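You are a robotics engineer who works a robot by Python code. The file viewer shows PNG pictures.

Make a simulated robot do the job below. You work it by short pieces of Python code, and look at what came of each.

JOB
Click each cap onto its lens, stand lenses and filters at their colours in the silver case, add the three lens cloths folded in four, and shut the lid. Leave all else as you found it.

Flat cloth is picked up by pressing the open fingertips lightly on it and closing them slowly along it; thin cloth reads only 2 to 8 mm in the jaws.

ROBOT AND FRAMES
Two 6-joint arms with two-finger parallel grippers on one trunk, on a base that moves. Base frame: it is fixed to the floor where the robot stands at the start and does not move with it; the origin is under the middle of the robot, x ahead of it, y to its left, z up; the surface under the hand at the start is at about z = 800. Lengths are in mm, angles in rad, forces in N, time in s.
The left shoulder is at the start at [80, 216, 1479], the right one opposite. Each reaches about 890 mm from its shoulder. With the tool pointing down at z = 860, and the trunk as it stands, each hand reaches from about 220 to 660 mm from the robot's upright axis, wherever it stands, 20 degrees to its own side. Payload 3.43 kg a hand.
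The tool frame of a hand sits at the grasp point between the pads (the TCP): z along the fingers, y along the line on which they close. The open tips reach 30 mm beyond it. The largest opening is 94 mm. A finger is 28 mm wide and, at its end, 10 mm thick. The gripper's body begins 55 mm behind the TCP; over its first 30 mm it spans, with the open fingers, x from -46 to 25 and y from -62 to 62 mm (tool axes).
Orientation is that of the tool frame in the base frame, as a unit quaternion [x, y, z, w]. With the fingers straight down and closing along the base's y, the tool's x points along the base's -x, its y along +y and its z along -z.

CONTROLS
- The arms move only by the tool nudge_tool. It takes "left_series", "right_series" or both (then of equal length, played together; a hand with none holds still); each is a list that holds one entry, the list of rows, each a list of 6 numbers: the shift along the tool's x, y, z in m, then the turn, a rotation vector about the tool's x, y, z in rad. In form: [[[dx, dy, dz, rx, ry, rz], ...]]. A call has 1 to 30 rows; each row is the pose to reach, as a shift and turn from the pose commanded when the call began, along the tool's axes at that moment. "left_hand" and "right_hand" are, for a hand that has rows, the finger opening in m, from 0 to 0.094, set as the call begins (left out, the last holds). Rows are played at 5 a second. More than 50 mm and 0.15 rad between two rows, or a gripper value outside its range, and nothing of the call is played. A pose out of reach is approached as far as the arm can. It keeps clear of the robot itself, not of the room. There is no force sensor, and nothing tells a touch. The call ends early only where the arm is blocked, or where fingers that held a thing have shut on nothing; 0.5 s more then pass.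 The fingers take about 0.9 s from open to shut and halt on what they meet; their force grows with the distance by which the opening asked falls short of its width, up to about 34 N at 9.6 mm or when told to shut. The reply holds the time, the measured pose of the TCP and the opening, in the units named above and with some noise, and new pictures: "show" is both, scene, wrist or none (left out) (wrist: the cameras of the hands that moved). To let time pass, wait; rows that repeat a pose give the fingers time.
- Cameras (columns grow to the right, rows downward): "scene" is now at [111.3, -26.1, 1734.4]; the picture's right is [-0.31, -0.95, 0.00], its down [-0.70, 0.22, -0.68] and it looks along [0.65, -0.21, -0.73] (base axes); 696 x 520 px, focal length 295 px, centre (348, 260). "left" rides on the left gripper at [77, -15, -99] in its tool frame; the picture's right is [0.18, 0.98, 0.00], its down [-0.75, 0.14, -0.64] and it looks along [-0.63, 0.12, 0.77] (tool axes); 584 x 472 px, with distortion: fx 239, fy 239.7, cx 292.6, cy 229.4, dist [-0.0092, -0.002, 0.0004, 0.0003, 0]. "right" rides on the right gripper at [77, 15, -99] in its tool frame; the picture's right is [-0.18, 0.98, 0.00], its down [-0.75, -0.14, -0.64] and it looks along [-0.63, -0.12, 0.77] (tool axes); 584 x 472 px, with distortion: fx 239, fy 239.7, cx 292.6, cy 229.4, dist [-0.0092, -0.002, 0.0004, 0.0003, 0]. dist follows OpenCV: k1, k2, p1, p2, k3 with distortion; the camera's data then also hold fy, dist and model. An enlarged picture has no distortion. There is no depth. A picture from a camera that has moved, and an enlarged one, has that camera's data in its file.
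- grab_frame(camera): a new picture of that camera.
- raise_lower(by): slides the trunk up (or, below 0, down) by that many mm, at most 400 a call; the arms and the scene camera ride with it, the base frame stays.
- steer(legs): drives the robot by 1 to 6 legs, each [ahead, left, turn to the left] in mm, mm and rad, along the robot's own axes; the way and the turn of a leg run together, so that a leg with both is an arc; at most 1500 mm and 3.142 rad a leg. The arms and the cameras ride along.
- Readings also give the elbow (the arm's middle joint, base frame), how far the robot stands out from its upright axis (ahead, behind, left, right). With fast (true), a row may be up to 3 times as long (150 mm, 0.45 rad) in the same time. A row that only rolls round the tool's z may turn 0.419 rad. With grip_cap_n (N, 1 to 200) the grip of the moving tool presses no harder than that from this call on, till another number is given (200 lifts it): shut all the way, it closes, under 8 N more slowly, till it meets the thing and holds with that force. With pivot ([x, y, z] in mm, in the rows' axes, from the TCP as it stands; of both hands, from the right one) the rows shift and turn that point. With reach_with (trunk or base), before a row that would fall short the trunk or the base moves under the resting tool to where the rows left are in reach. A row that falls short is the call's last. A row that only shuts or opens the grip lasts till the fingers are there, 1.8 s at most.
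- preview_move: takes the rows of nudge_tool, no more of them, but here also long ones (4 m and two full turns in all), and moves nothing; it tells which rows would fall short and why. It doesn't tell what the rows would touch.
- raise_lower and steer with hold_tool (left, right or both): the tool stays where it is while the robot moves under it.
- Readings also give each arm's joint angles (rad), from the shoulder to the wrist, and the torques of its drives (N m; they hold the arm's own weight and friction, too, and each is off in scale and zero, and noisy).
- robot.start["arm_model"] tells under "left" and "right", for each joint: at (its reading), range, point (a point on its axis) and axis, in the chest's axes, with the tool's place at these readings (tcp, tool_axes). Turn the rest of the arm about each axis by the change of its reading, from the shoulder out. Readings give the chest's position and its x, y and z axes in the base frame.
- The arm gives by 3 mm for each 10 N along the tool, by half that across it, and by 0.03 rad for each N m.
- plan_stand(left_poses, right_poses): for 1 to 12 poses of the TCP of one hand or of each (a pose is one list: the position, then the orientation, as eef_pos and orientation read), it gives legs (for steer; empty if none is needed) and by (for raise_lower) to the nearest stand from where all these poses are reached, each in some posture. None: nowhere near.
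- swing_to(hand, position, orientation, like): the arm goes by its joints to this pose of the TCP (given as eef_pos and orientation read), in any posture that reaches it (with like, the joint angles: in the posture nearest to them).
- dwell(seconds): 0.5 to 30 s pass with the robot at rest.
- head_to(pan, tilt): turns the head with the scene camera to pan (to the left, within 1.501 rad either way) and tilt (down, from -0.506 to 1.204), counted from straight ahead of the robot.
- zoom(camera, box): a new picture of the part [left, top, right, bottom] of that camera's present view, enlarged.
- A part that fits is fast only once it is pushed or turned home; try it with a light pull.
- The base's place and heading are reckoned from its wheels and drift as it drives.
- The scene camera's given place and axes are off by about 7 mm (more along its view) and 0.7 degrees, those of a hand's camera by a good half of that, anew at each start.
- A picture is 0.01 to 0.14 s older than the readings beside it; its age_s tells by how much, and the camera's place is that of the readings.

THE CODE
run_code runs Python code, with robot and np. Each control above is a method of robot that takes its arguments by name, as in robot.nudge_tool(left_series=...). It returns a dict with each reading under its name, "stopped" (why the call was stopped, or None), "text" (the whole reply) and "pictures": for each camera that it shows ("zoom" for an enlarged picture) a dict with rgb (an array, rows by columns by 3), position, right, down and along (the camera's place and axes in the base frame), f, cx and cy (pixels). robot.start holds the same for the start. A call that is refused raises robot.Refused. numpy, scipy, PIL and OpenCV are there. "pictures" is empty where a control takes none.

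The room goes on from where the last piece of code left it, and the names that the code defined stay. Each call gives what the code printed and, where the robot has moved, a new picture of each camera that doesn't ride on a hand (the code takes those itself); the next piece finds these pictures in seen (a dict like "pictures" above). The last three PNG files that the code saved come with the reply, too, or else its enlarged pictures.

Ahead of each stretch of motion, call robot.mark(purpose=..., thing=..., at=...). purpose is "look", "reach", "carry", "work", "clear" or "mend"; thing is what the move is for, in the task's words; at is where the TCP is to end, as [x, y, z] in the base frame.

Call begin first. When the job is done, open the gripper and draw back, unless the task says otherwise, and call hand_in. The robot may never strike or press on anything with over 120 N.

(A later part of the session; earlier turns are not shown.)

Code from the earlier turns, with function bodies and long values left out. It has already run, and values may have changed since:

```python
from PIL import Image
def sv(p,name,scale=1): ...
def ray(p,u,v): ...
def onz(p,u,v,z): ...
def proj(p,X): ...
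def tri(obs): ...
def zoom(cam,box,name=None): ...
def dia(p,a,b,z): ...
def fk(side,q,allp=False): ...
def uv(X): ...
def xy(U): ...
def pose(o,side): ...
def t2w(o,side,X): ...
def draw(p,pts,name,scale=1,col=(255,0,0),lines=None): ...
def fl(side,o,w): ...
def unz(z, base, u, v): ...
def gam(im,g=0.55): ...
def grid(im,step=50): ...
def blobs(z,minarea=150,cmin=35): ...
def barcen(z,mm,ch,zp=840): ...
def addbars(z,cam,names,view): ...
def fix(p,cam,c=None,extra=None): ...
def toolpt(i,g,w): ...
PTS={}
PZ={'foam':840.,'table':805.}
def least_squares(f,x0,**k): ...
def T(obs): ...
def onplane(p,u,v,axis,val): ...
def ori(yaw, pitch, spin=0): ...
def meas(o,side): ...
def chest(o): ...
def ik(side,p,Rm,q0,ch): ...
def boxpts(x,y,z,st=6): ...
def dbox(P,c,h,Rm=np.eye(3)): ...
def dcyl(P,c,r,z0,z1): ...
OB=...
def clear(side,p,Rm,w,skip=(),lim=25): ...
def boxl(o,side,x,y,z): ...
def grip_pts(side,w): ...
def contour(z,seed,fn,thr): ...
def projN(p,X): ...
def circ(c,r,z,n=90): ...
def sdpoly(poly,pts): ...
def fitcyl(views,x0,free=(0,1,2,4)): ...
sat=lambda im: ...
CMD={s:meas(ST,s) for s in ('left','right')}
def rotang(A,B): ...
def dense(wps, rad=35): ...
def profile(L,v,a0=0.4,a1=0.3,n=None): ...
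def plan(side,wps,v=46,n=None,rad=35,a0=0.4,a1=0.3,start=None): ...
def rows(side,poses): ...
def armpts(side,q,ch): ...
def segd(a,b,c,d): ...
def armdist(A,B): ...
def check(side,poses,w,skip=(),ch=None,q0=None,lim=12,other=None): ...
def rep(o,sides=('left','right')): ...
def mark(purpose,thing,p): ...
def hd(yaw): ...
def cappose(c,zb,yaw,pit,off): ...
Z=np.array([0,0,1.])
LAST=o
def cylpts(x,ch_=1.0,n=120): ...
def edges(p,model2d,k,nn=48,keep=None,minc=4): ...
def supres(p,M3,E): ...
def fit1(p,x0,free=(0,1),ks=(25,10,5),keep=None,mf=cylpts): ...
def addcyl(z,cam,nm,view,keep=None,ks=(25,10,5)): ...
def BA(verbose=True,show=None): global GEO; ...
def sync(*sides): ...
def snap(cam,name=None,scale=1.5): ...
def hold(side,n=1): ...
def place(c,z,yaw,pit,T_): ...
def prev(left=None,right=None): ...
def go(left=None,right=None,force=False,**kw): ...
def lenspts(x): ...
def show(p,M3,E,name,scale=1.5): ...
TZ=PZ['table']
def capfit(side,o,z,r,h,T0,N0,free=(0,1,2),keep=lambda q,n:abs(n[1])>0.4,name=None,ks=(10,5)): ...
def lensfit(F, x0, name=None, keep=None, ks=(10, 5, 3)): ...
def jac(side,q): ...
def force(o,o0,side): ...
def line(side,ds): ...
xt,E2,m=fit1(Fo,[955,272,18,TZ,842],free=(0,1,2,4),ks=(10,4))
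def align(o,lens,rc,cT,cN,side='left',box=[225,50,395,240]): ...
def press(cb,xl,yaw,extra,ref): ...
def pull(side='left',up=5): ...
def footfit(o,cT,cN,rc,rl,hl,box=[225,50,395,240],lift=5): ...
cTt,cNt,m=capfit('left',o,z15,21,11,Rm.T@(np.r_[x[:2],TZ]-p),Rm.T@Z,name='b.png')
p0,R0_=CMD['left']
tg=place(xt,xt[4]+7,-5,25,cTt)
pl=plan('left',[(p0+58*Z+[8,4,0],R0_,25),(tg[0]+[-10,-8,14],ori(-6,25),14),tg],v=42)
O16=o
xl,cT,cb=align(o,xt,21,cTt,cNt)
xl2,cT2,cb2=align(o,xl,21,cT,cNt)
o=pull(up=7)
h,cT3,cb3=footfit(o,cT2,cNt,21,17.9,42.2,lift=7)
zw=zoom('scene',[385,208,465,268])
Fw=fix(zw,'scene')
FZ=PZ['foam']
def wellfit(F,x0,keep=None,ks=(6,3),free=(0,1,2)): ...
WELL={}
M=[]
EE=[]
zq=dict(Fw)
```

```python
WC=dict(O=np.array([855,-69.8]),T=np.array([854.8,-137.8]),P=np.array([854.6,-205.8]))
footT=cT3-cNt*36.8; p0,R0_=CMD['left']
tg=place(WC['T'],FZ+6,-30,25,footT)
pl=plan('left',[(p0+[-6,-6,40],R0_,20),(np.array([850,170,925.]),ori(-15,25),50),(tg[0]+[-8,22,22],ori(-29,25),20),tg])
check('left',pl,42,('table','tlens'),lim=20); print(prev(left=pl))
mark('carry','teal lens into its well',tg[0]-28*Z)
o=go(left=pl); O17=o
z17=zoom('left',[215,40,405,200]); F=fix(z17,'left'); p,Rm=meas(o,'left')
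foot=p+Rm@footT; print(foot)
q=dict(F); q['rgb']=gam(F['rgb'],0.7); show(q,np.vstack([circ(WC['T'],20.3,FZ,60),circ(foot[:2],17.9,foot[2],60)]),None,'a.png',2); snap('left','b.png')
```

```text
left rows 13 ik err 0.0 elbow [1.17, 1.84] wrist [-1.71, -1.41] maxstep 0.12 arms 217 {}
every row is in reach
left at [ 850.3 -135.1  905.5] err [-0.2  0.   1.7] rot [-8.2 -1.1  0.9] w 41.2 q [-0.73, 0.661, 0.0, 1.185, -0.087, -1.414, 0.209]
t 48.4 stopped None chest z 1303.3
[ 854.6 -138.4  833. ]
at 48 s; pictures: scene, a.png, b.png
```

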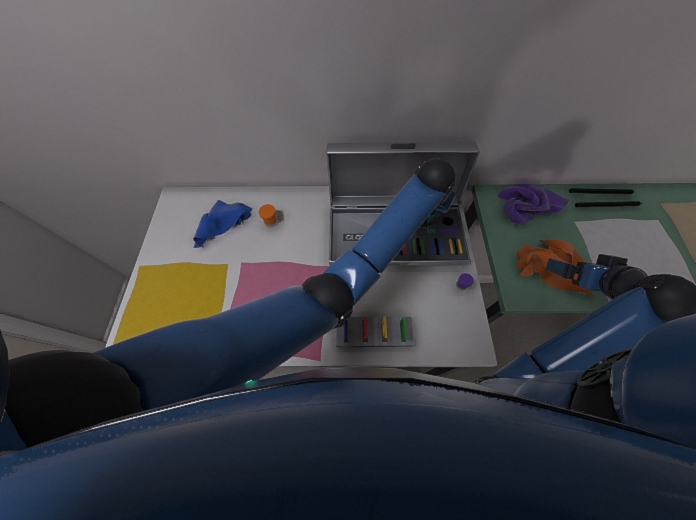

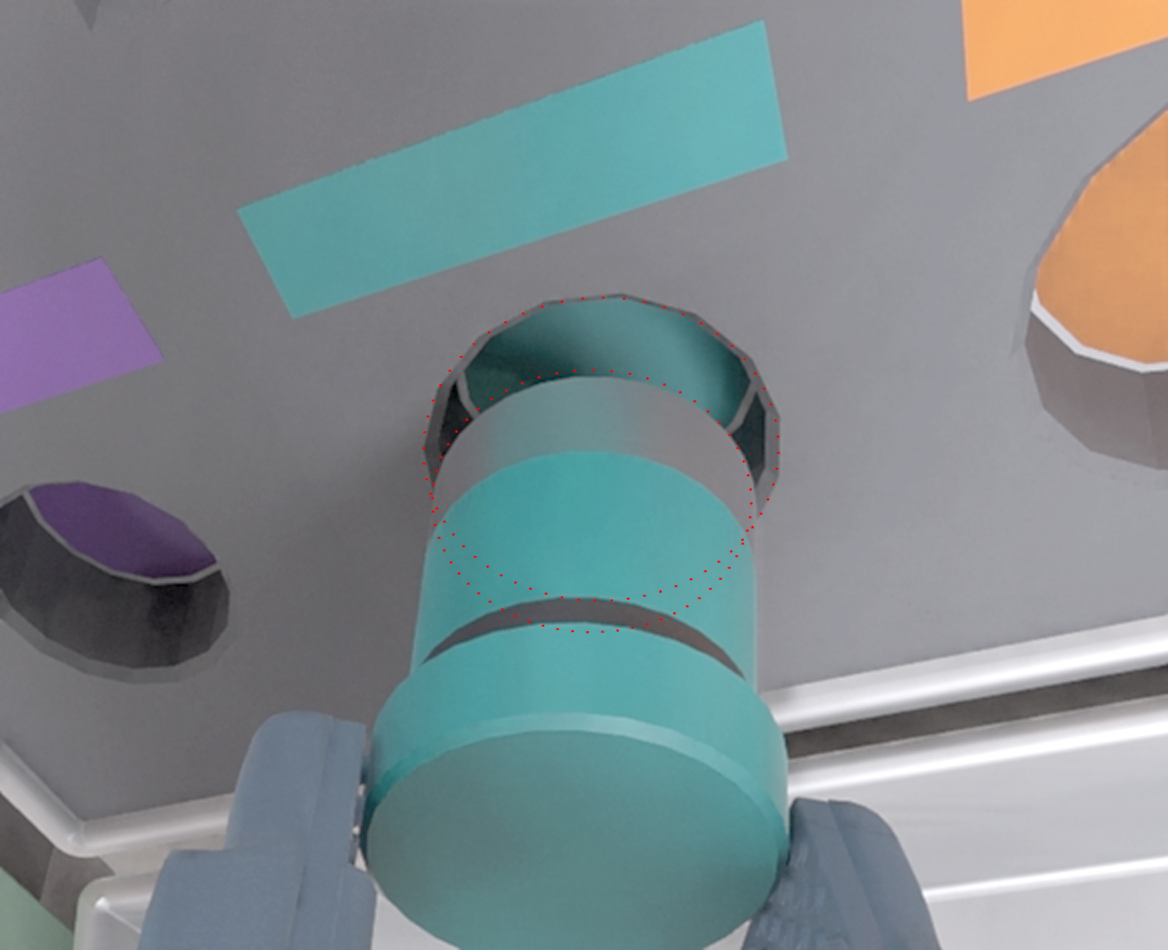

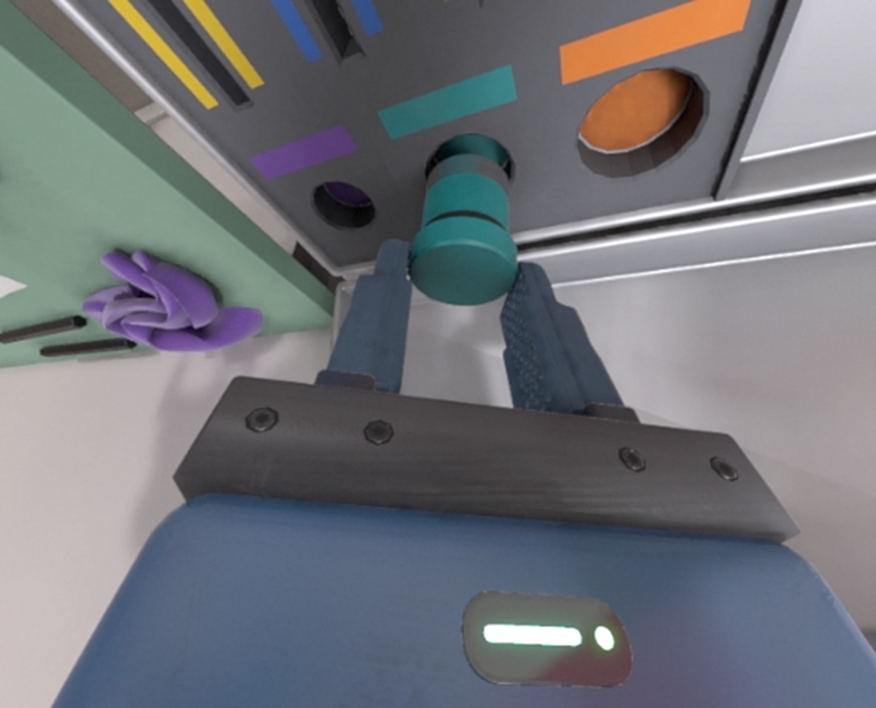

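```python
xw,E,m=fit1(F,[*WC['O'],21.5,803],free=(3,),ks=(30,10,4),keep=lambda q,n:n[1]>0.6 and n[0]<0.1,mf=lambda x:circ(x[:2],x[2],x[3],180)) if False else (None,None,None)
d=np.array([-0.2,0.8,0])
o=go(left=line('left',[d-4*Z,d-10*Z,d-18*Z,d-26*Z,d-30*Z,d-31*Z])); print(force(o,O17,'left')[0])
z18=zoom('left',[215,80,405,240],'a.png'); p,Rm=meas(o,'left'); print('foot',p+Rm@footT)
```

```text
left at [ 850.9 -134.4  878.7] err [ 0.6 -0.1  5.9] rot [-8.6 -5.   1.2] w 41.2 q [-0.728, 0.651, 0.0, 1.115, -0.089, -1.332, 0.216]
t 49.8 stopped None chest z 1303.4
[ 0.4 -1.7 -7.7]
foot [ 855.5 -137.7  806.2]
at 50 s; pictures: scene, a.png
```

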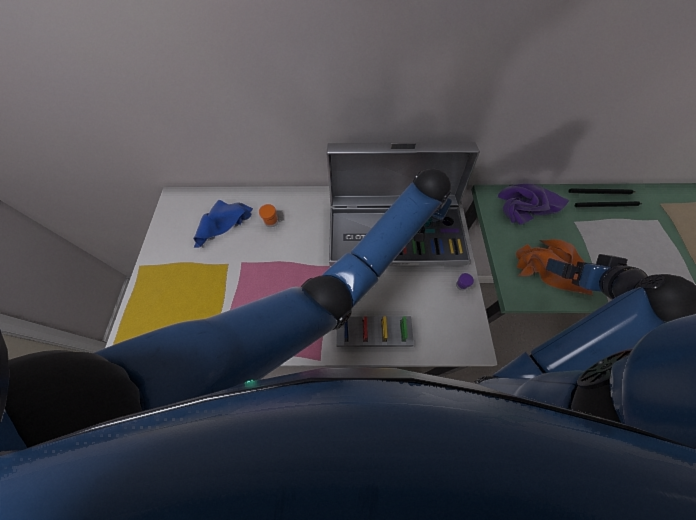

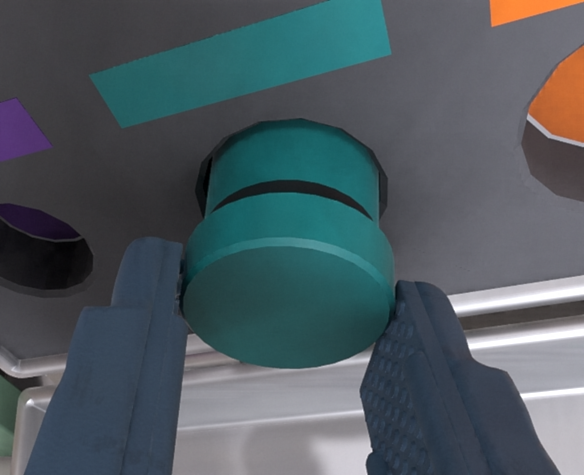

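```python
print('well floor',[ (zf,round(float(np.linalg.norm(uv(onz(F,1125/2,371/2,zf))[:2]-WC['O'])),1)) for zf in (803,805,807)])
mark('clear','teal lens',meas(LAST,'left')[0]+25*Z)
o=go(left=line('left',[4.3*Z]*3),lw=58,quiet=True); print(o['left_gripper_width'])
sync('left','right')
OB['tlens']=lambda P:dcyl(P,WC['T'],21,800,854)
OLp=np.array([876.3,312.3]); PLp=np.array([666.8,-220.3])
gL=cappose(OLp,TZ+43.3-3,-22,25,7); gR=cappose(PLp,TZ+29.2-3,8,20,8)
preL=(gL[0]+26*Z,gL[1]); preR=(gR[0]+26*Z,gR[1]); p0,R0_=CMD['left']
pl=plan('left',[(p0+[-8,5,36],R0_,15),(np.array([845,160,925.]),ori(-24,25),50),(preL[0]+[-6,-20,14],gL[1],14),preL])
pr=plan('right',[(preR[0]+[-4,-30,22],gR[1],22),preR],n=len(pl))
qL=check('left',pl,58,('table',)); qR=check('right',pr,60,('table',),other=qL); print(prev(pl,pr),o['left_gripper_width'])
```

```text
well floor [(803, 24.9), (805, 23.5), (807, 22.1)]
58.4
left rows 13 ik err 0.0 elbow [1.19, 1.87] wrist [-1.72, -1.39] maxstep 0.14 arms 219 {'finger-tlens': (11.9, 0)}
right rows 13 ik err 0.0 elbow [2.14, 2.34] wrist [-1.9, -1.68] maxstep 0.07 arms 311 {}
every row is in reach 58.4
at 51 s; pictures: scene
```

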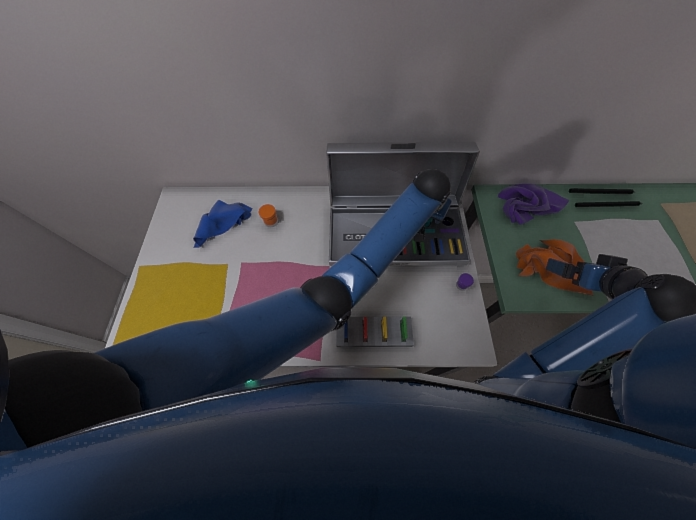

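```python
mark('reach','orange lens (left) and purple lens (right)',gL[0])
o=go(left=pl,right=pr,rw=50); O19=o
zl=zoom('left',[225,30,395,200]); zr=zoom('right',[190,30,360,200])
def capped(x):  # u,v,r lens,foot z, cap bottom z
    return np.vstack([circ(x[:2],x[2],x[3],120),cylpts([x[0],x[1],x[2]+3,x[4],x[4]+11])])
Fl=fix(zl,'left'); Fr=fix(zr,'right')
xl,E,m=fit1(Fl,[*OLp,20.9,TZ,TZ+43.3],free=(0,1,4),ks=(15,8,4),mf=capped); print(xl,m); show(Fl,capped(xl),E,'a.png')
xr,E,m=fit1(Fr,[*PLp,15,TZ,TZ+29.2],free=(0,1,4),ks=(15,8,4),mf=capped); print(xr,m); show(Fr,capped(xr),E,'b.png')
zs=zoom('scene',[380,190,500,310],'c.png')
```

```text
left at [870.2 315.1 900.6] err [0.4 0.2 1.9] rot [ 4.9  5.2 -0.9] w 58.4 q [0.134, 0.302, 0.0, 1.765, 0.204, -1.682, -0.449]
right at [ 662.  -221.3  884.1] err [ 0.3 -0.3 -0.4] rot [-5.5  3.1 -3.1] w 49.6 q [0.347, -0.188, 0.0, 2.316, 0.162, -1.815, -0.428]
t 53.7 stopped None chest z 1303.3
[876.1 312.1  20.9 799.3 842.6] 0.25
[ 667.1 -219.3   15.   799.3  828.8] 0.23
at 54 s; pictures: scene, a.png, b.png, c.png
```

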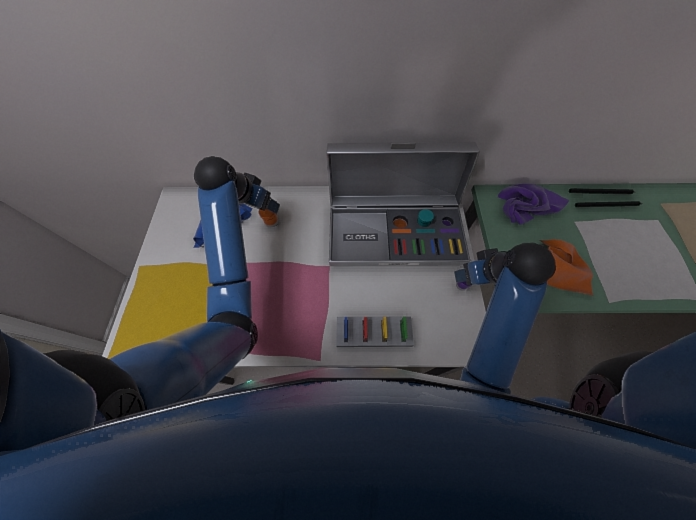

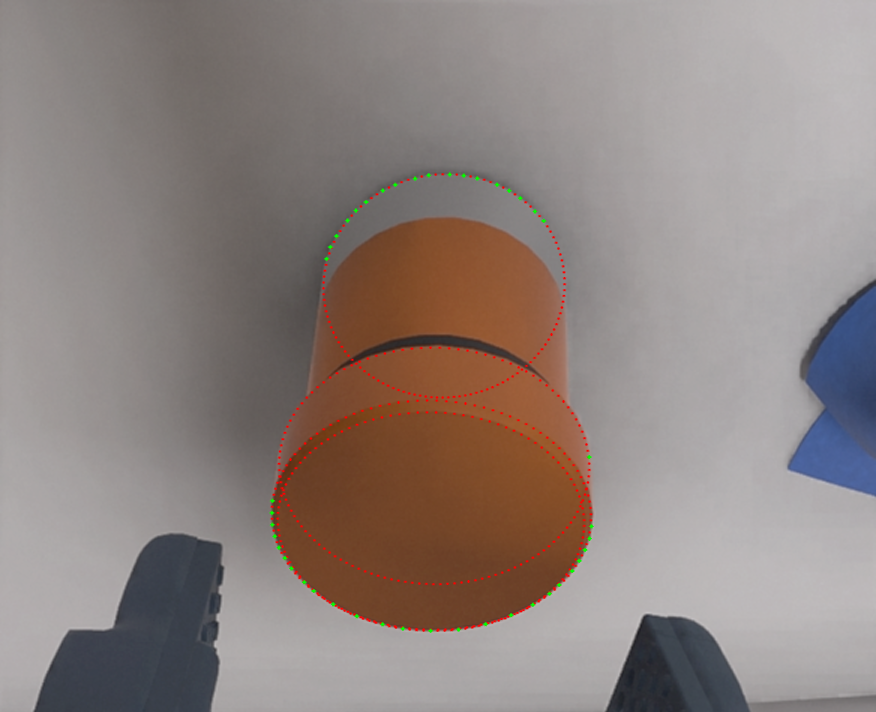

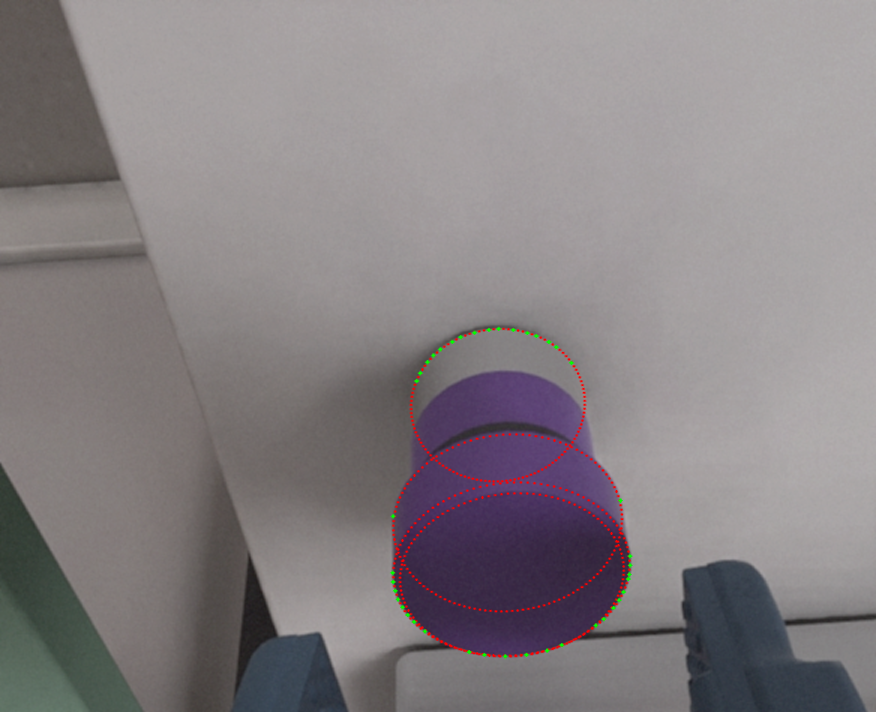

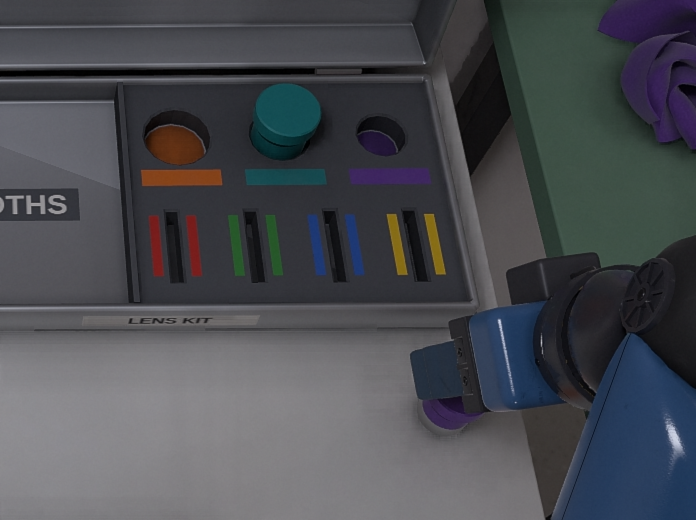

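```python
sync('left','right')
gL=cappose(xl,xl[4]-3,-22,25,7); gR=cappose(xr,xr[4]-3,8,20,8)
pl=plan('left',[gL],v=18); pr=plan('right',[gR],n=len(pl))
o=go(left=pl,right=pr,quiet=True)
o=go(left=hold('left'),right=hold('right'),lw=0,rw=0); O20=o
zl=zoom('left',[225,70,395,240]); zr=zoom('right',[190,70,360,240]); Fl=fix(zl,'left'); Fr=fix(zr,'right')
xl,E,m=fit1(Fl,xl,free=(0,1),ks=(10,5),mf=capped,keep=lambda q,n:abs(n[1])>0.35); print(xl,m); show(Fl,capped(xl),E,'a.png')
xr,E,m=fit1(Fr,xr,free=(0,1),ks=(10,5),mf=capped,keep=lambda q,n:abs(n[1])>0.35); print(xr,m); show(Fr,capped(xr),E,'b.png')
p,Rm=meas(o,'left'); fL=Rm.T@(np.r_[xl[:2],TZ]-p); nL=Rm.T@Z
p,Rm=meas(o,'right'); fR=Rm.T@(np.r_[xr[:2],TZ]-p); nR=Rm.T@Z; print(fL,fR)
tL=place(WC['O'],FZ+7,-26,25,fL); tR=place(WC['P'],FZ+7,4,20,fR)
pL,RL=CMD['left']; pR,RR=CMD['right']
pl=plan('left',[(pL+[-4,-4,45],RL,20),(np.array([845,170,932.]),ori(-24,25),50),(tL[0]+[-8,22,20],tL[1],20),tL])
pr=plan('right',[(pR+[0,0,52],RR,22),(tR[0]+[-22,0,16],tR[1],20),tR],n=len(pl))
qR=check('right',pr,36,('table','plens'),lim=20); check('left',pl,48,('table','olens'),lim=20,other=qR); print(prev(pl,pr))
```

```text
left at [868.9 314.6 873.2] err [-0.7 -0.1  0.5] rot [-2.2 -2.4  2.2] w 47.2 q [0.138, 0.269, 0.0, 1.719, 0.211, -1.6, -0.464]
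right at [ 662.2 -219.7  858.2] err [ 0.2  0.3 -0.5] rot [ 4.5 -5.1 -1.8] w 35.2 q [0.349, -0.223, 0.0, 2.258, 0.171, -1.717, -0.442]
t 56.9 stopped None chest z 1303.3
[876.3 311.2  20.9 799.3 842.6] 1.62
[ 668.1 -219.1   15.   799.3  828.8] 0.94
[24.1 -0.3 70.3] [15.  -0.4 57.3]
right rows 12 ik err 0.0 elbow [1.78, 2.35] wrist [-1.9, -1.72] maxstep 0.08 arms 311 {'finger-tlens': (19.2, 11)}
left rows 12 ik err 0.0 elbow [1.42, 1.88] wrist [-1.75, -1.52] maxstep 0.1 arms 30 {}
every row is in reach
at 57 s; pictures: scene, a.png, b.png
```

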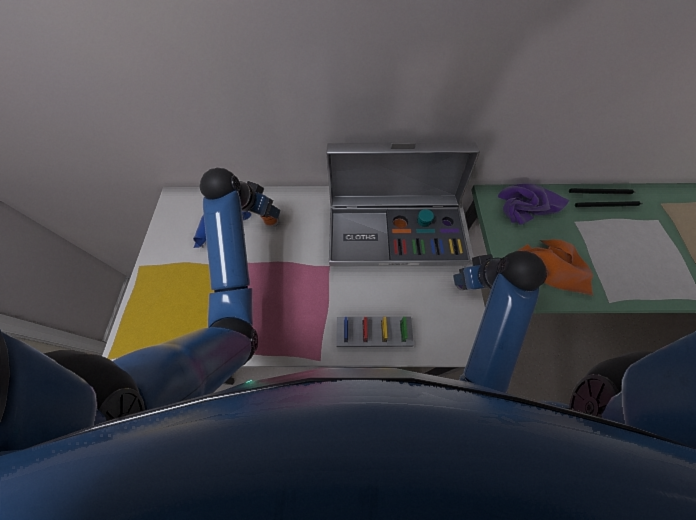

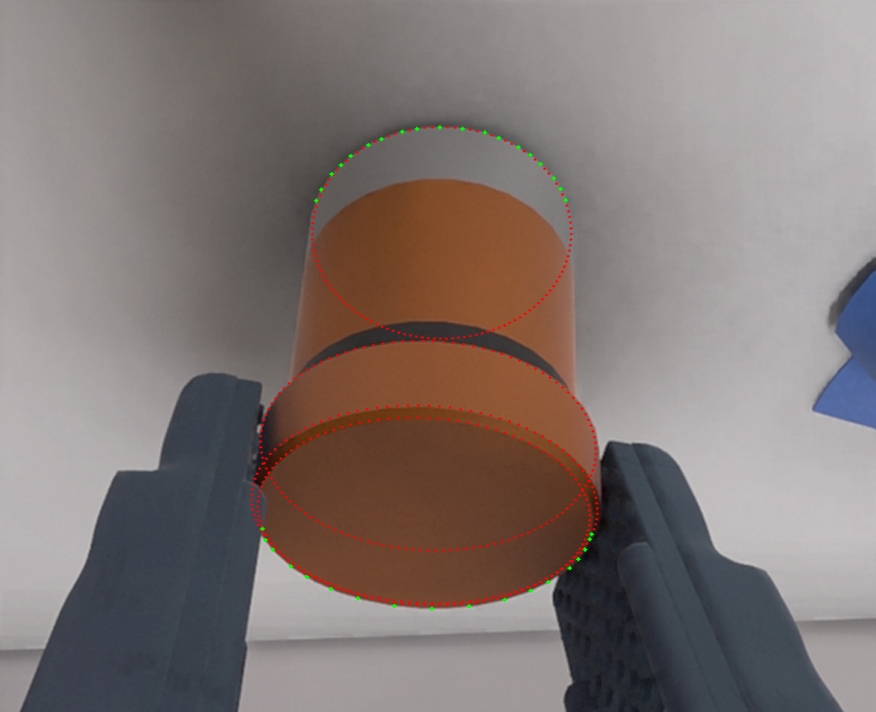

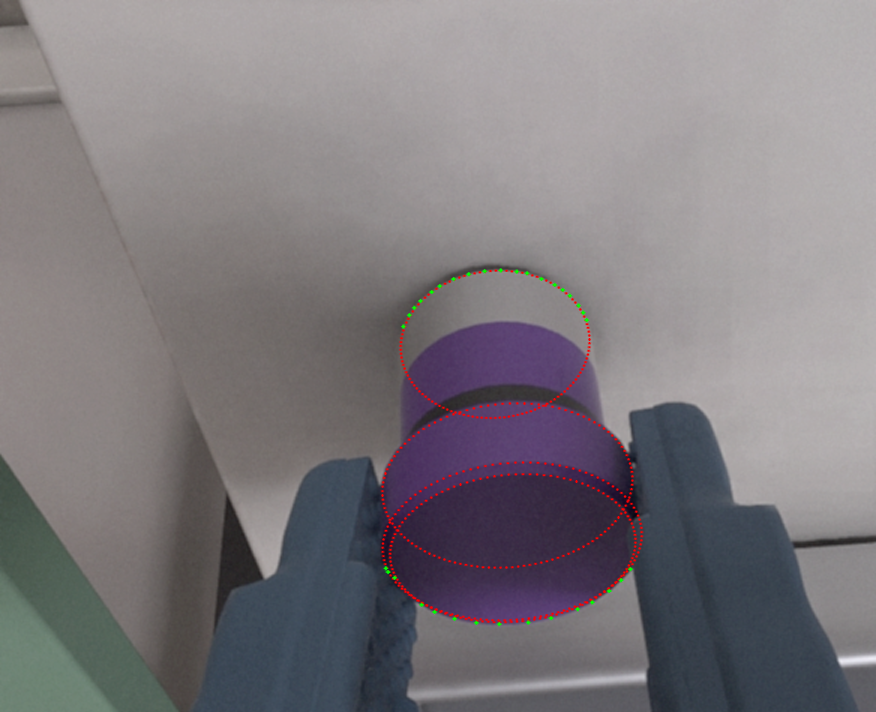

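```python
mark('carry','orange and purple lenses into their wells',tL[0]-26*Z)
o=go(left=pl,right=pr); O21=o
zl=zoom('left',[215,20,405,180]); zr=zoom('right',[180,50,370,210]); Fl=fix(zl,'left'); Fr=fix(zr,'right')
for side,F,fT,n,r,nm in (('left',Fl,fL,'O',20.9,'a.png'),('right',Fr,fR,'P',15,'b.png')):
    p,Rm=meas(o,side); foot=p+Rm@fT; print(side,'foot',foot,'well',WC[n])
    q=dict(F); q['rgb']=gam(F['rgb'],0.7); show(q,np.vstack([circ(WC[n],r+2.4,FZ,60),circ(foot[:2],r,foot[2],60)]),None,nm,2)
```

```text
left at [847.8 -66.2 907.2] err [-0.2 -0.1  1. ] rot [0.1 0.1 2.2] w 47.2 q [-0.648, 0.529, 0.0, 1.424, -0.086, -1.524, 0.188]
right at [ 848.5 -205.5  890.5] err [-0.5  0.3 -0.7] rot [ 1.5 -4.8  2.3] w 35.2 q [0.157, 0.278, 0.0, 1.789, 0.084, -1.721, -0.209]
t 60.3 stopped None chest z 1303.3
left foot [854.8 -69.9 833.3] well [855.  -69.8]
right foot [ 854.4 -205.4  831.6] well [ 854.6 -205.8]
at 60 s; pictures: scene, a.png, b.png
```

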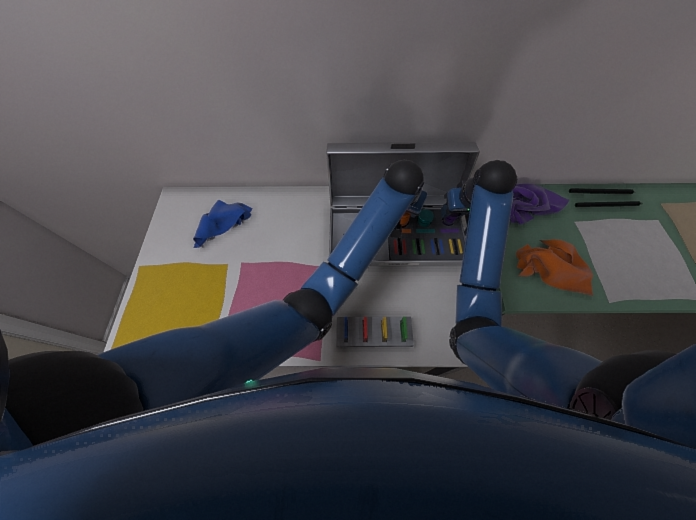

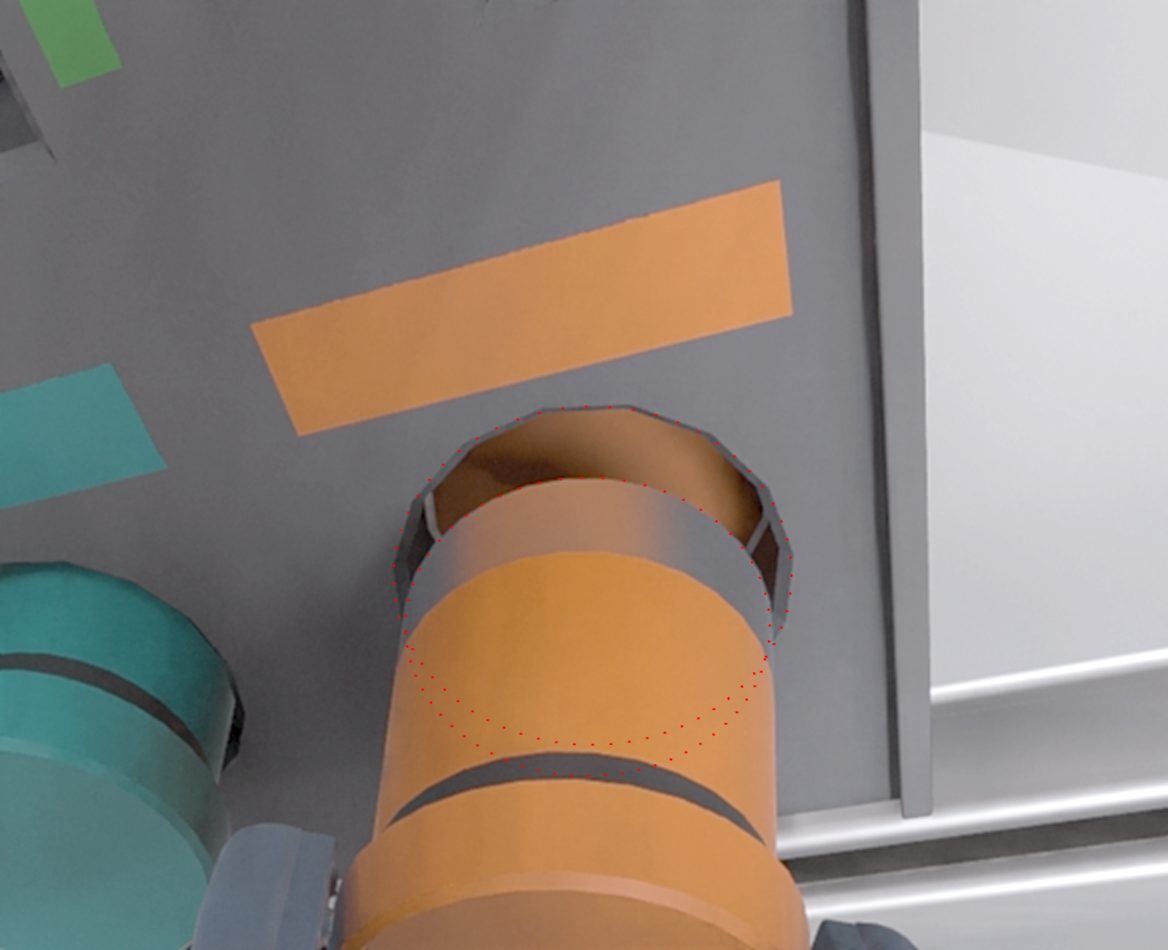

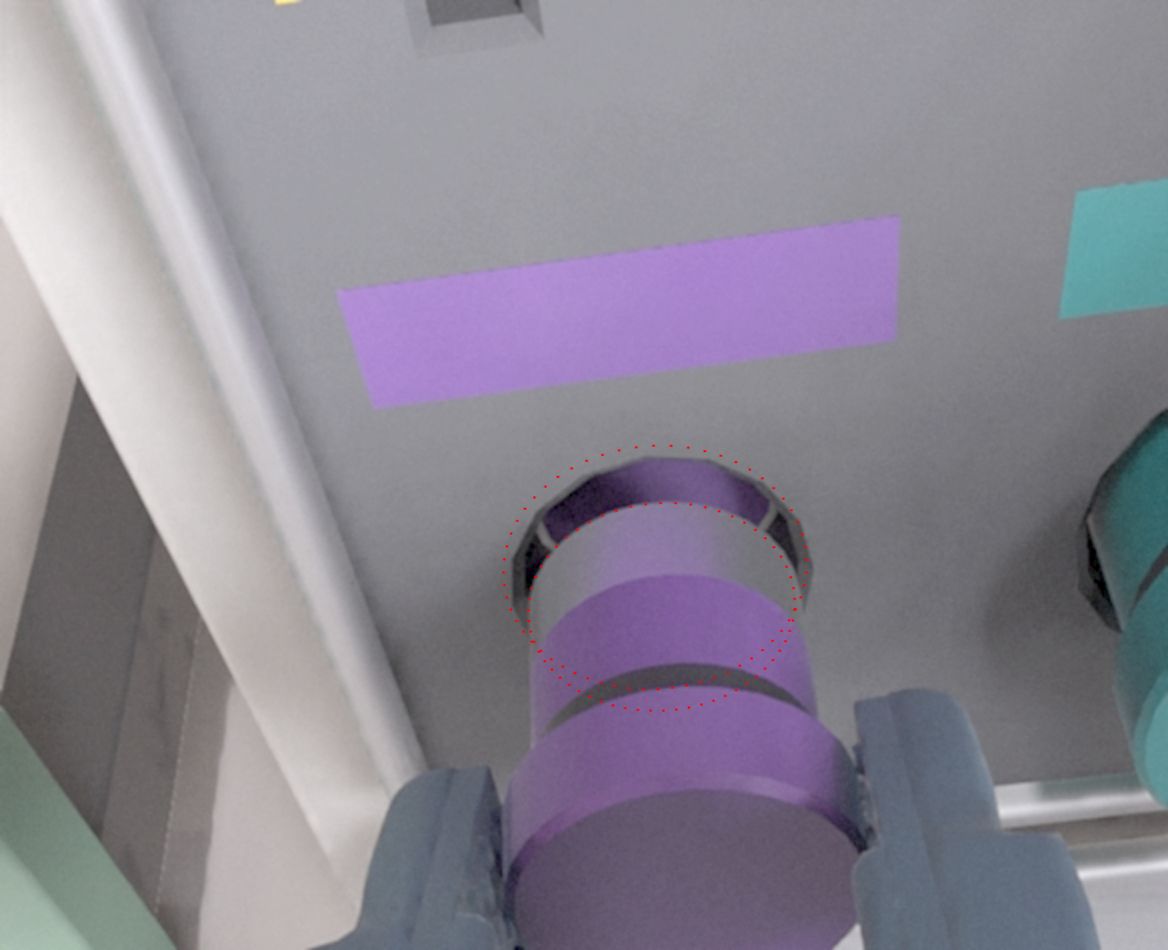

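```python
dL=np.array([0.2,0.1,0]); dR=np.array([1.1,0.3,0])
o=go(left=line('left',[dL-k*Z for k in (4,10,17,23,26.5,27.6)]),right=line('right',[dR-k*Z for k in (3,9,16,22,25.3,26.4)]))
for side,fT in (('left',fL),('right',fR)):
    p,Rm=meas(o,side); print(side,'foot',p+Rm@fT,force(o,O21,side)[0])
a=zoom('left',[215,60,405,220]); b=zoom('right',[180,90,370,250]); Image.fromarray(gam(np.hstack([a['rgb'],b['rgb']]),.7)).save('a.png')
zk=zoom('scene',[330,305,425,360],'b.png')
```

```text
left at [848.3 -66.4 880.4] err [ 0.1 -0.5  1.8] rot [-0.1 -1.8  2.4] w 47.2 q [-0.649, 0.511, 0.0, 1.368, -0.087, -1.449, 0.195]
right at [ 850.4 -205.2  865.6] err [0.3 0.3 0.8] rot [ -1.6 -11.8   3.4] w 34.8 q [0.155, 0.255, 0.0, 1.738, 0.08, -1.639, -0.215]
t 61.8 stopped None chest z 1303.3
left foot [855.4 -70.2 806.5] [-1.7 -0.4 -1.9]
right foot [ 856.7 -205.3  806.7] [-4.4  2.9 -2.2]
at 62 s; pictures: scene, a.png, b.png
```

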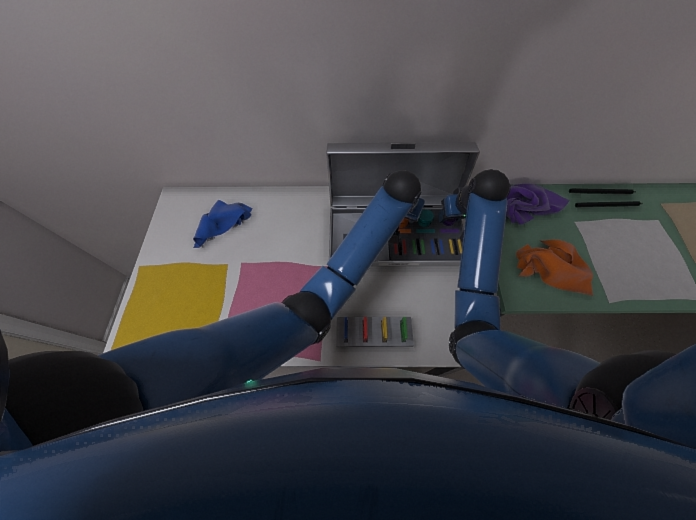

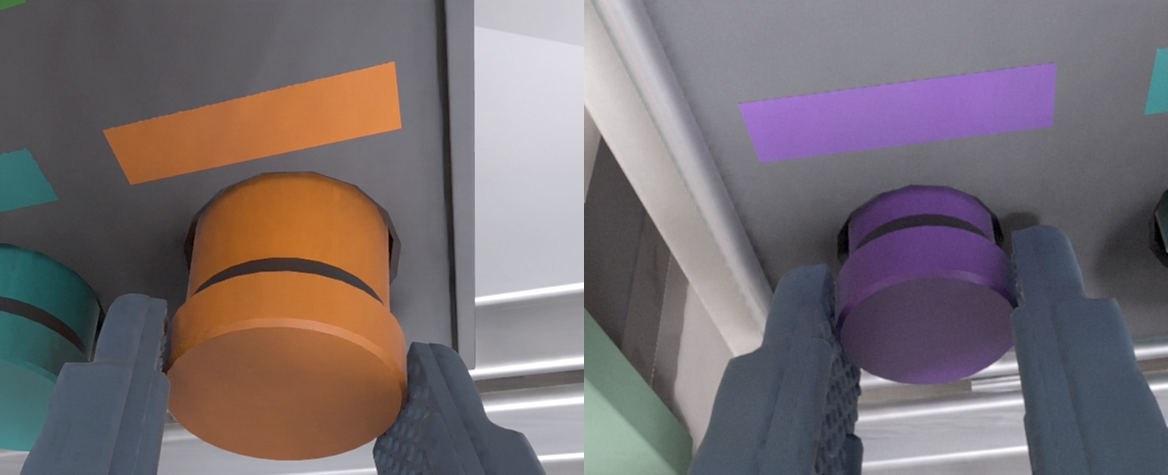

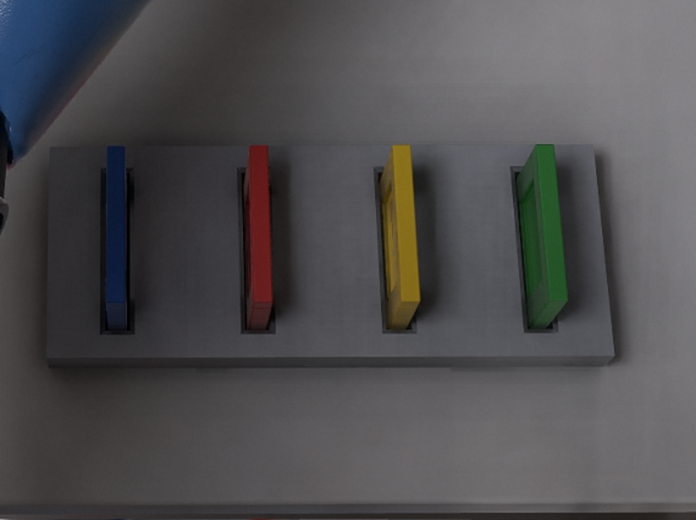

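```python
mark('clear','orange and purple lenses',CMD['right'][0]+150*Z)
o=go(left=hold('left'),right=hold('right'),lw=57,rw=45,quiet=True); print(o['left_gripper_width'],o['right_gripper_width'])
o=robot.raise_lower(by=150); LAST=o; sync('left','right'); rep(o)
OB['olens']=lambda P:dcyl(P,WC['O'],24,800,861); OB['plens']=lambda P:dcyl(P,WC['P'],18,800,847)
zk2=zoom('scene',[335,315,415,365],'b.png'); snap('left','a.png'); snap('right','c.png')
Fk=fix(zk,'scene')
FIL={}
for n,(a,b) in dict(blue=((116,147),(116.5,302)),red=((259,145.5),(262.5,302)),yellow=((402,145),(411,301)),green=((544.5,144.5),(559,301))).items():
    A_,B_=uv(onz(Fk,*a,852)),uv(onz(Fk,*b,852)); FIL[n]=(A_+B_)/2; print(n,A_,B_,np.linalg.norm(A_-B_))
print('thick',dia(Fk,(401,301),(421,301),852),'rack',[uv(onz(Fk,a,b,820)) for a,b in ((50,148),(47,359),(594,145),(613,357))],'foot',uv(onz(Fk,48,367,TZ)))
```

```text
57.2 44.8
left at [ 848.5  -66.7 1028.2] err [0. 0. 0.] rot [0. 0. 0.] w 57.2 q [-0.649, 0.511, 0.0, 1.358, -0.087, -1.442, 0.195]
right at [ 849.7 -205.  1014.2] err [0. 0. 0.] rot [0. 0. 0.] w 44.8 q [0.154, 0.257, 0.0, 1.73, 0.079, -1.644, -0.213]
t 65.8 stopped None chest z 1453.7
blue [567.   87.9 852. ] [517.5  87.7 852. ] 49.50148142192206
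red [567.2  41.7 852. ] [517.2  42.1 852. ] 49.96133804640965
yellow [567.   -4.4 852. ] [517.3  -4.3 852. ] 49.78388203818446
green [566.9 -50.4 852. ] [517.  -50.4 852. ] 49.91634361940357
thick 6.240124412592986 rack [array([575.9, 110.7, 820. ]), array([506.2, 110.8, 820. ]), array([575.8, -73. , 820. ]), array([505.8, -72.1, 820. ])] foot [507.5 111.4 799.3]
at 66 s; pictures: scene, b.png, a.png, c.png
```

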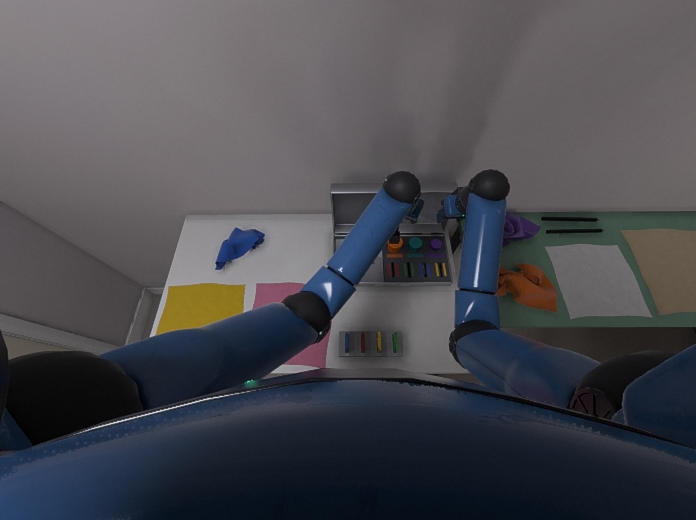

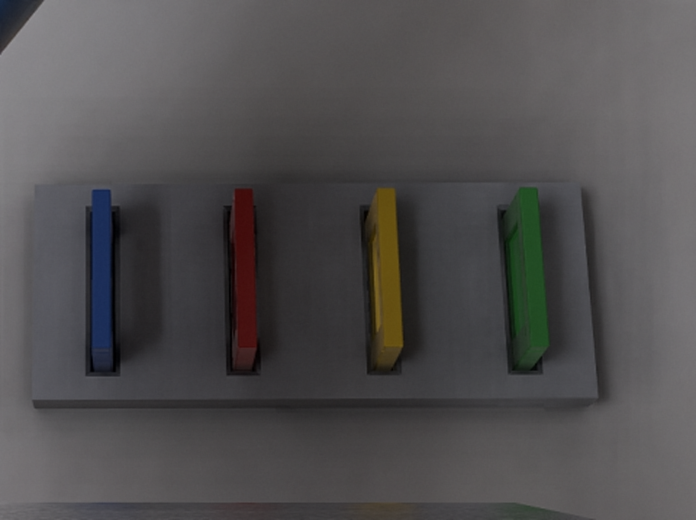

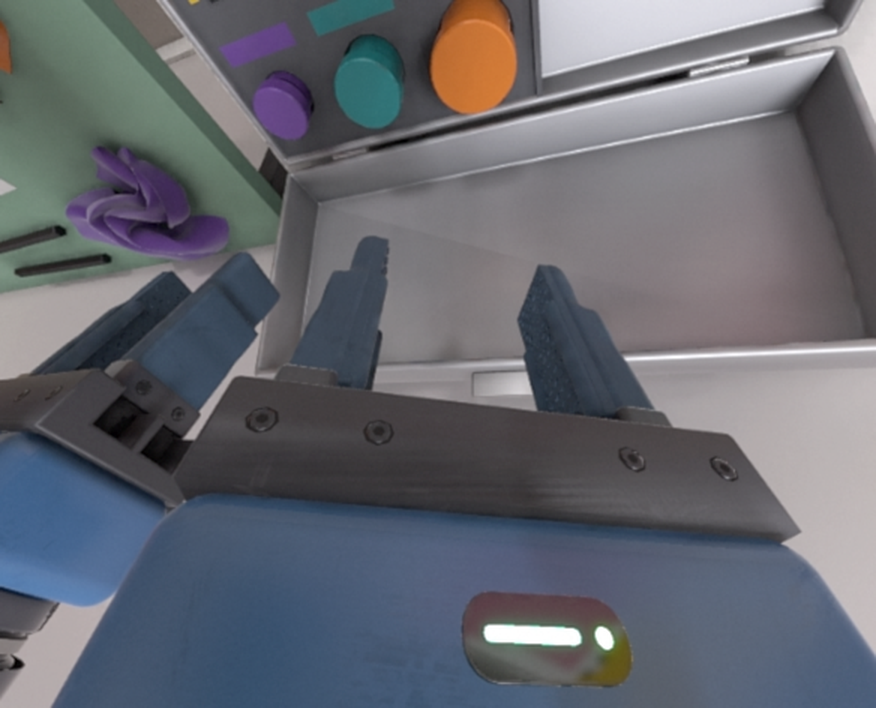

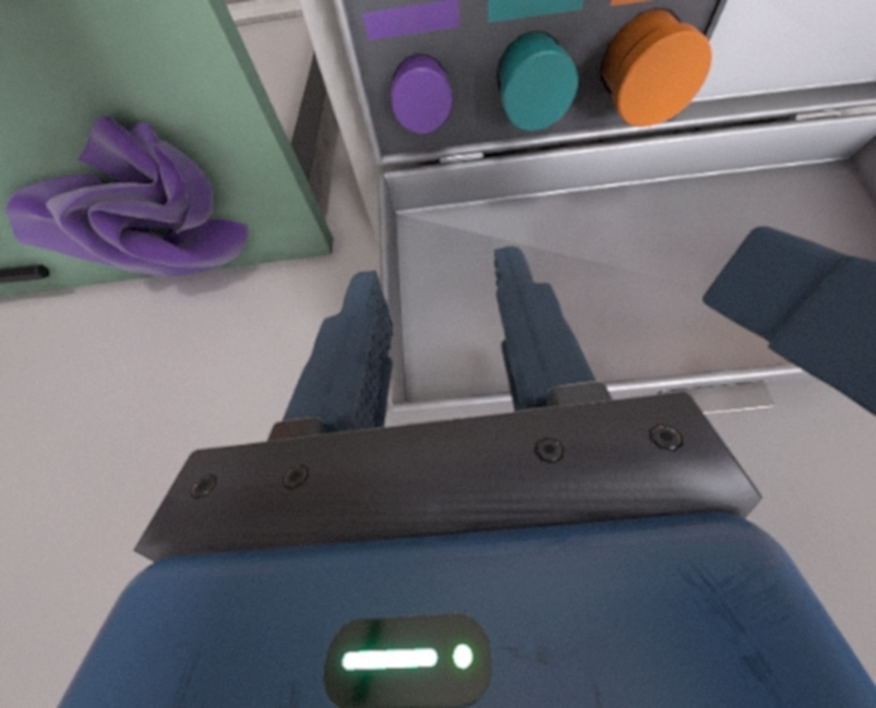

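```python
SLOT={n:(uv(PTS[a])+uv(PTS[b]))/2 for n,(a,b) in dict(red=('r1','r2'),green=('g1','g2'),blue=('b1','b2'),yellow=('y1','y2')).items()}; print(SLOT)
for n in FIL:
  for pit in (0,-10):
    for side in ('right','left'):
        g=(np.array([FIL[n][0],FIL[n][1],870.]),ori(0,pit)); hi=(g[0]+45*Z,g[1]); s=(np.array([SLOT[n][0],SLOT[n][1],872.]),g[1])
        k={side:[hi,g]}; k2={side:[s]}
        print(n,pit,side,prev(**k)[:100].replace('\n',' '),'||',prev(**k2)[:100].replace('\n',' '))
```

```text
{'red': array([771.5, -61.2, 825.3]), 'green': array([ 771.4, -112.2,  825.3]), 'blue': array([ 771.4, -163.1,  825.3]), 'yellow': array([ 771.3, -214.1,  825.3])}
blue 0 right right hand would fall short: row 1, 2 (row 1: the arm would meet the other arm; short by 139.0 mm an || every row is in reach
blue 0 left every row is in reach || left hand would fall short: row 1 (row 1: the arm would meet the other arm; short by 67.0 mm and 0.2
blue -10 right right hand would fall short: row 1, 2 (row 1: the arm would meet the other arm; short by 191.0 mm an || every row is in reach
blue -10 left every row is in reach || left hand would fall short: row 1 (row 1: the arm would meet the other arm; short by 76.0 mm and 0.2
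red 0 right every row is in reach || right hand would fall short: row 1 (row 1: the arm would meet the other arm; short by 108.0 mm and 0
red 0 left every row is in reach || every row is in reach
red -10 right right hand would fall short: row 1 (row 1: the arm would meet the other arm; short by 57.0 mm and 0. || right hand would fall short: row 1 (row 1: the arm would meet the other arm; short by 118.0 mm and 0
red -10 left every row is in reach || every row is in reach
yellow 0 right every row is in reach || every row is in reach
yellow 0 left every row is in reach || left hand would fall short: row 1 (row 1: the arm would meet the other arm; short by 124.0 mm and 0.
yellow -10 right every row is in reach || every row is in reach
yellow -10 left every row is in reach || left hand would fall short: row 1 (row 1: the arm would meet the other arm; short by 126.0 mm and 0.
green 0 right every row is in reach || right hand would fall short: row 1 (row 1: the arm would meet the other arm; short by 35.0 mm and 0.
green 0 left left hand would fall short: row 1, 2 (row 1: the arm would meet the robot's body; short by 44.0 mm a || left hand would fall short: row 1 (row 1: the arm is stretched; short by 8.0 mm and 0.035 rad; the l
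green -10 right every row is in reach || right hand would fall short: row 1 (row 1: the arm would meet the other arm; short by 58.0 mm and 0.
green -10 left every row is in reach || left hand would fall short: row 1 (row 1: the arm is stretched; short by 34.0 mm and 0.14 rad; the l
at 66 s; pictures: scene
```

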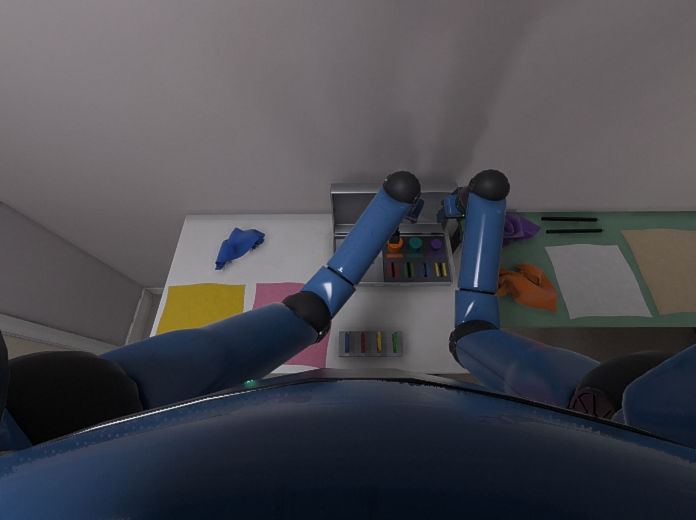

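```python
V0=ori(0,0)
parkL=(np.array([700,330,960.]),V0)
preG=(np.array([FIL['green'][0],FIL['green'][1],852+30+14.]),V0)
pl=plan('left',[parkL]); pr=plan('right',[(preG[0]+[25,-10,30],V0,28),preG]); n=max(len(pl),len(pr))
pl=plan('left',[parkL],n=n); pr=plan('right',[(preG[0]+[25,-10,30],V0,28),preG],n=n)
OB['rack']=lambda P:dbox(P,np.array([541,19,826]),np.array([35,92,26]))
qL=check('left',pl,57); check('right',pr,40,other=qL); print(prev(pl,pr))
mark('reach','green filter',preG[0]-26*Z)
o=go(left=pl,right=pr,rw=24); O22=o
R22=snap('right','a.png'); z22=zoom('right',[190,40,400,240]); F=fix(z22,'right')
def rect(c,du,dv,z): return np.array([[c[0]+a*du,c[1]+b*dv,z] for a,b in ((-1,-1),(1,-1),(1,1),(-1,1),(-1,-1))])
def polyl(P,n=25): return np.vstack([np.linspace(a,b,n) for a,b in zip(P[:-1],P[1:])])
q=dict(F); q['rgb']=gam(F['rgb'],0.7); show(q,np.vstack([polyl(rect(FIL[n],25,3,852)) for n in FIL]),None,'b.png',2)
```

```text
left rows 12 ik err 0.0 elbow [1.41, 1.92] wrist [-1.92, -1.47] maxstep 0.1 arms 45 {}
right rows 12 ik err 0.0 elbow [1.76, 2.12] wrist [-1.79, -1.66] maxstep 0.1 arms 257 {}
every row is in reach
left at [699.8 331.3 960. ] err [-0.2  1.3  0. ] rot [-4.3  1.4  0.7] w 57.2 q [0.126, 0.0, 0.0, 1.92, 0.003, -1.922, -0.117]
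right at [541.6 -49.9 897. ] err [-0.4  0.5  1. ] rot [ 2.3 -1.7  0.7] w 24.0 q [-0.45, -0.407, 0.0, 2.08, 0.002, -1.67, 0.443]
t 68.6 stopped None chest z 1453.7
at 69 s; pictures: scene, a.png, b.png
```

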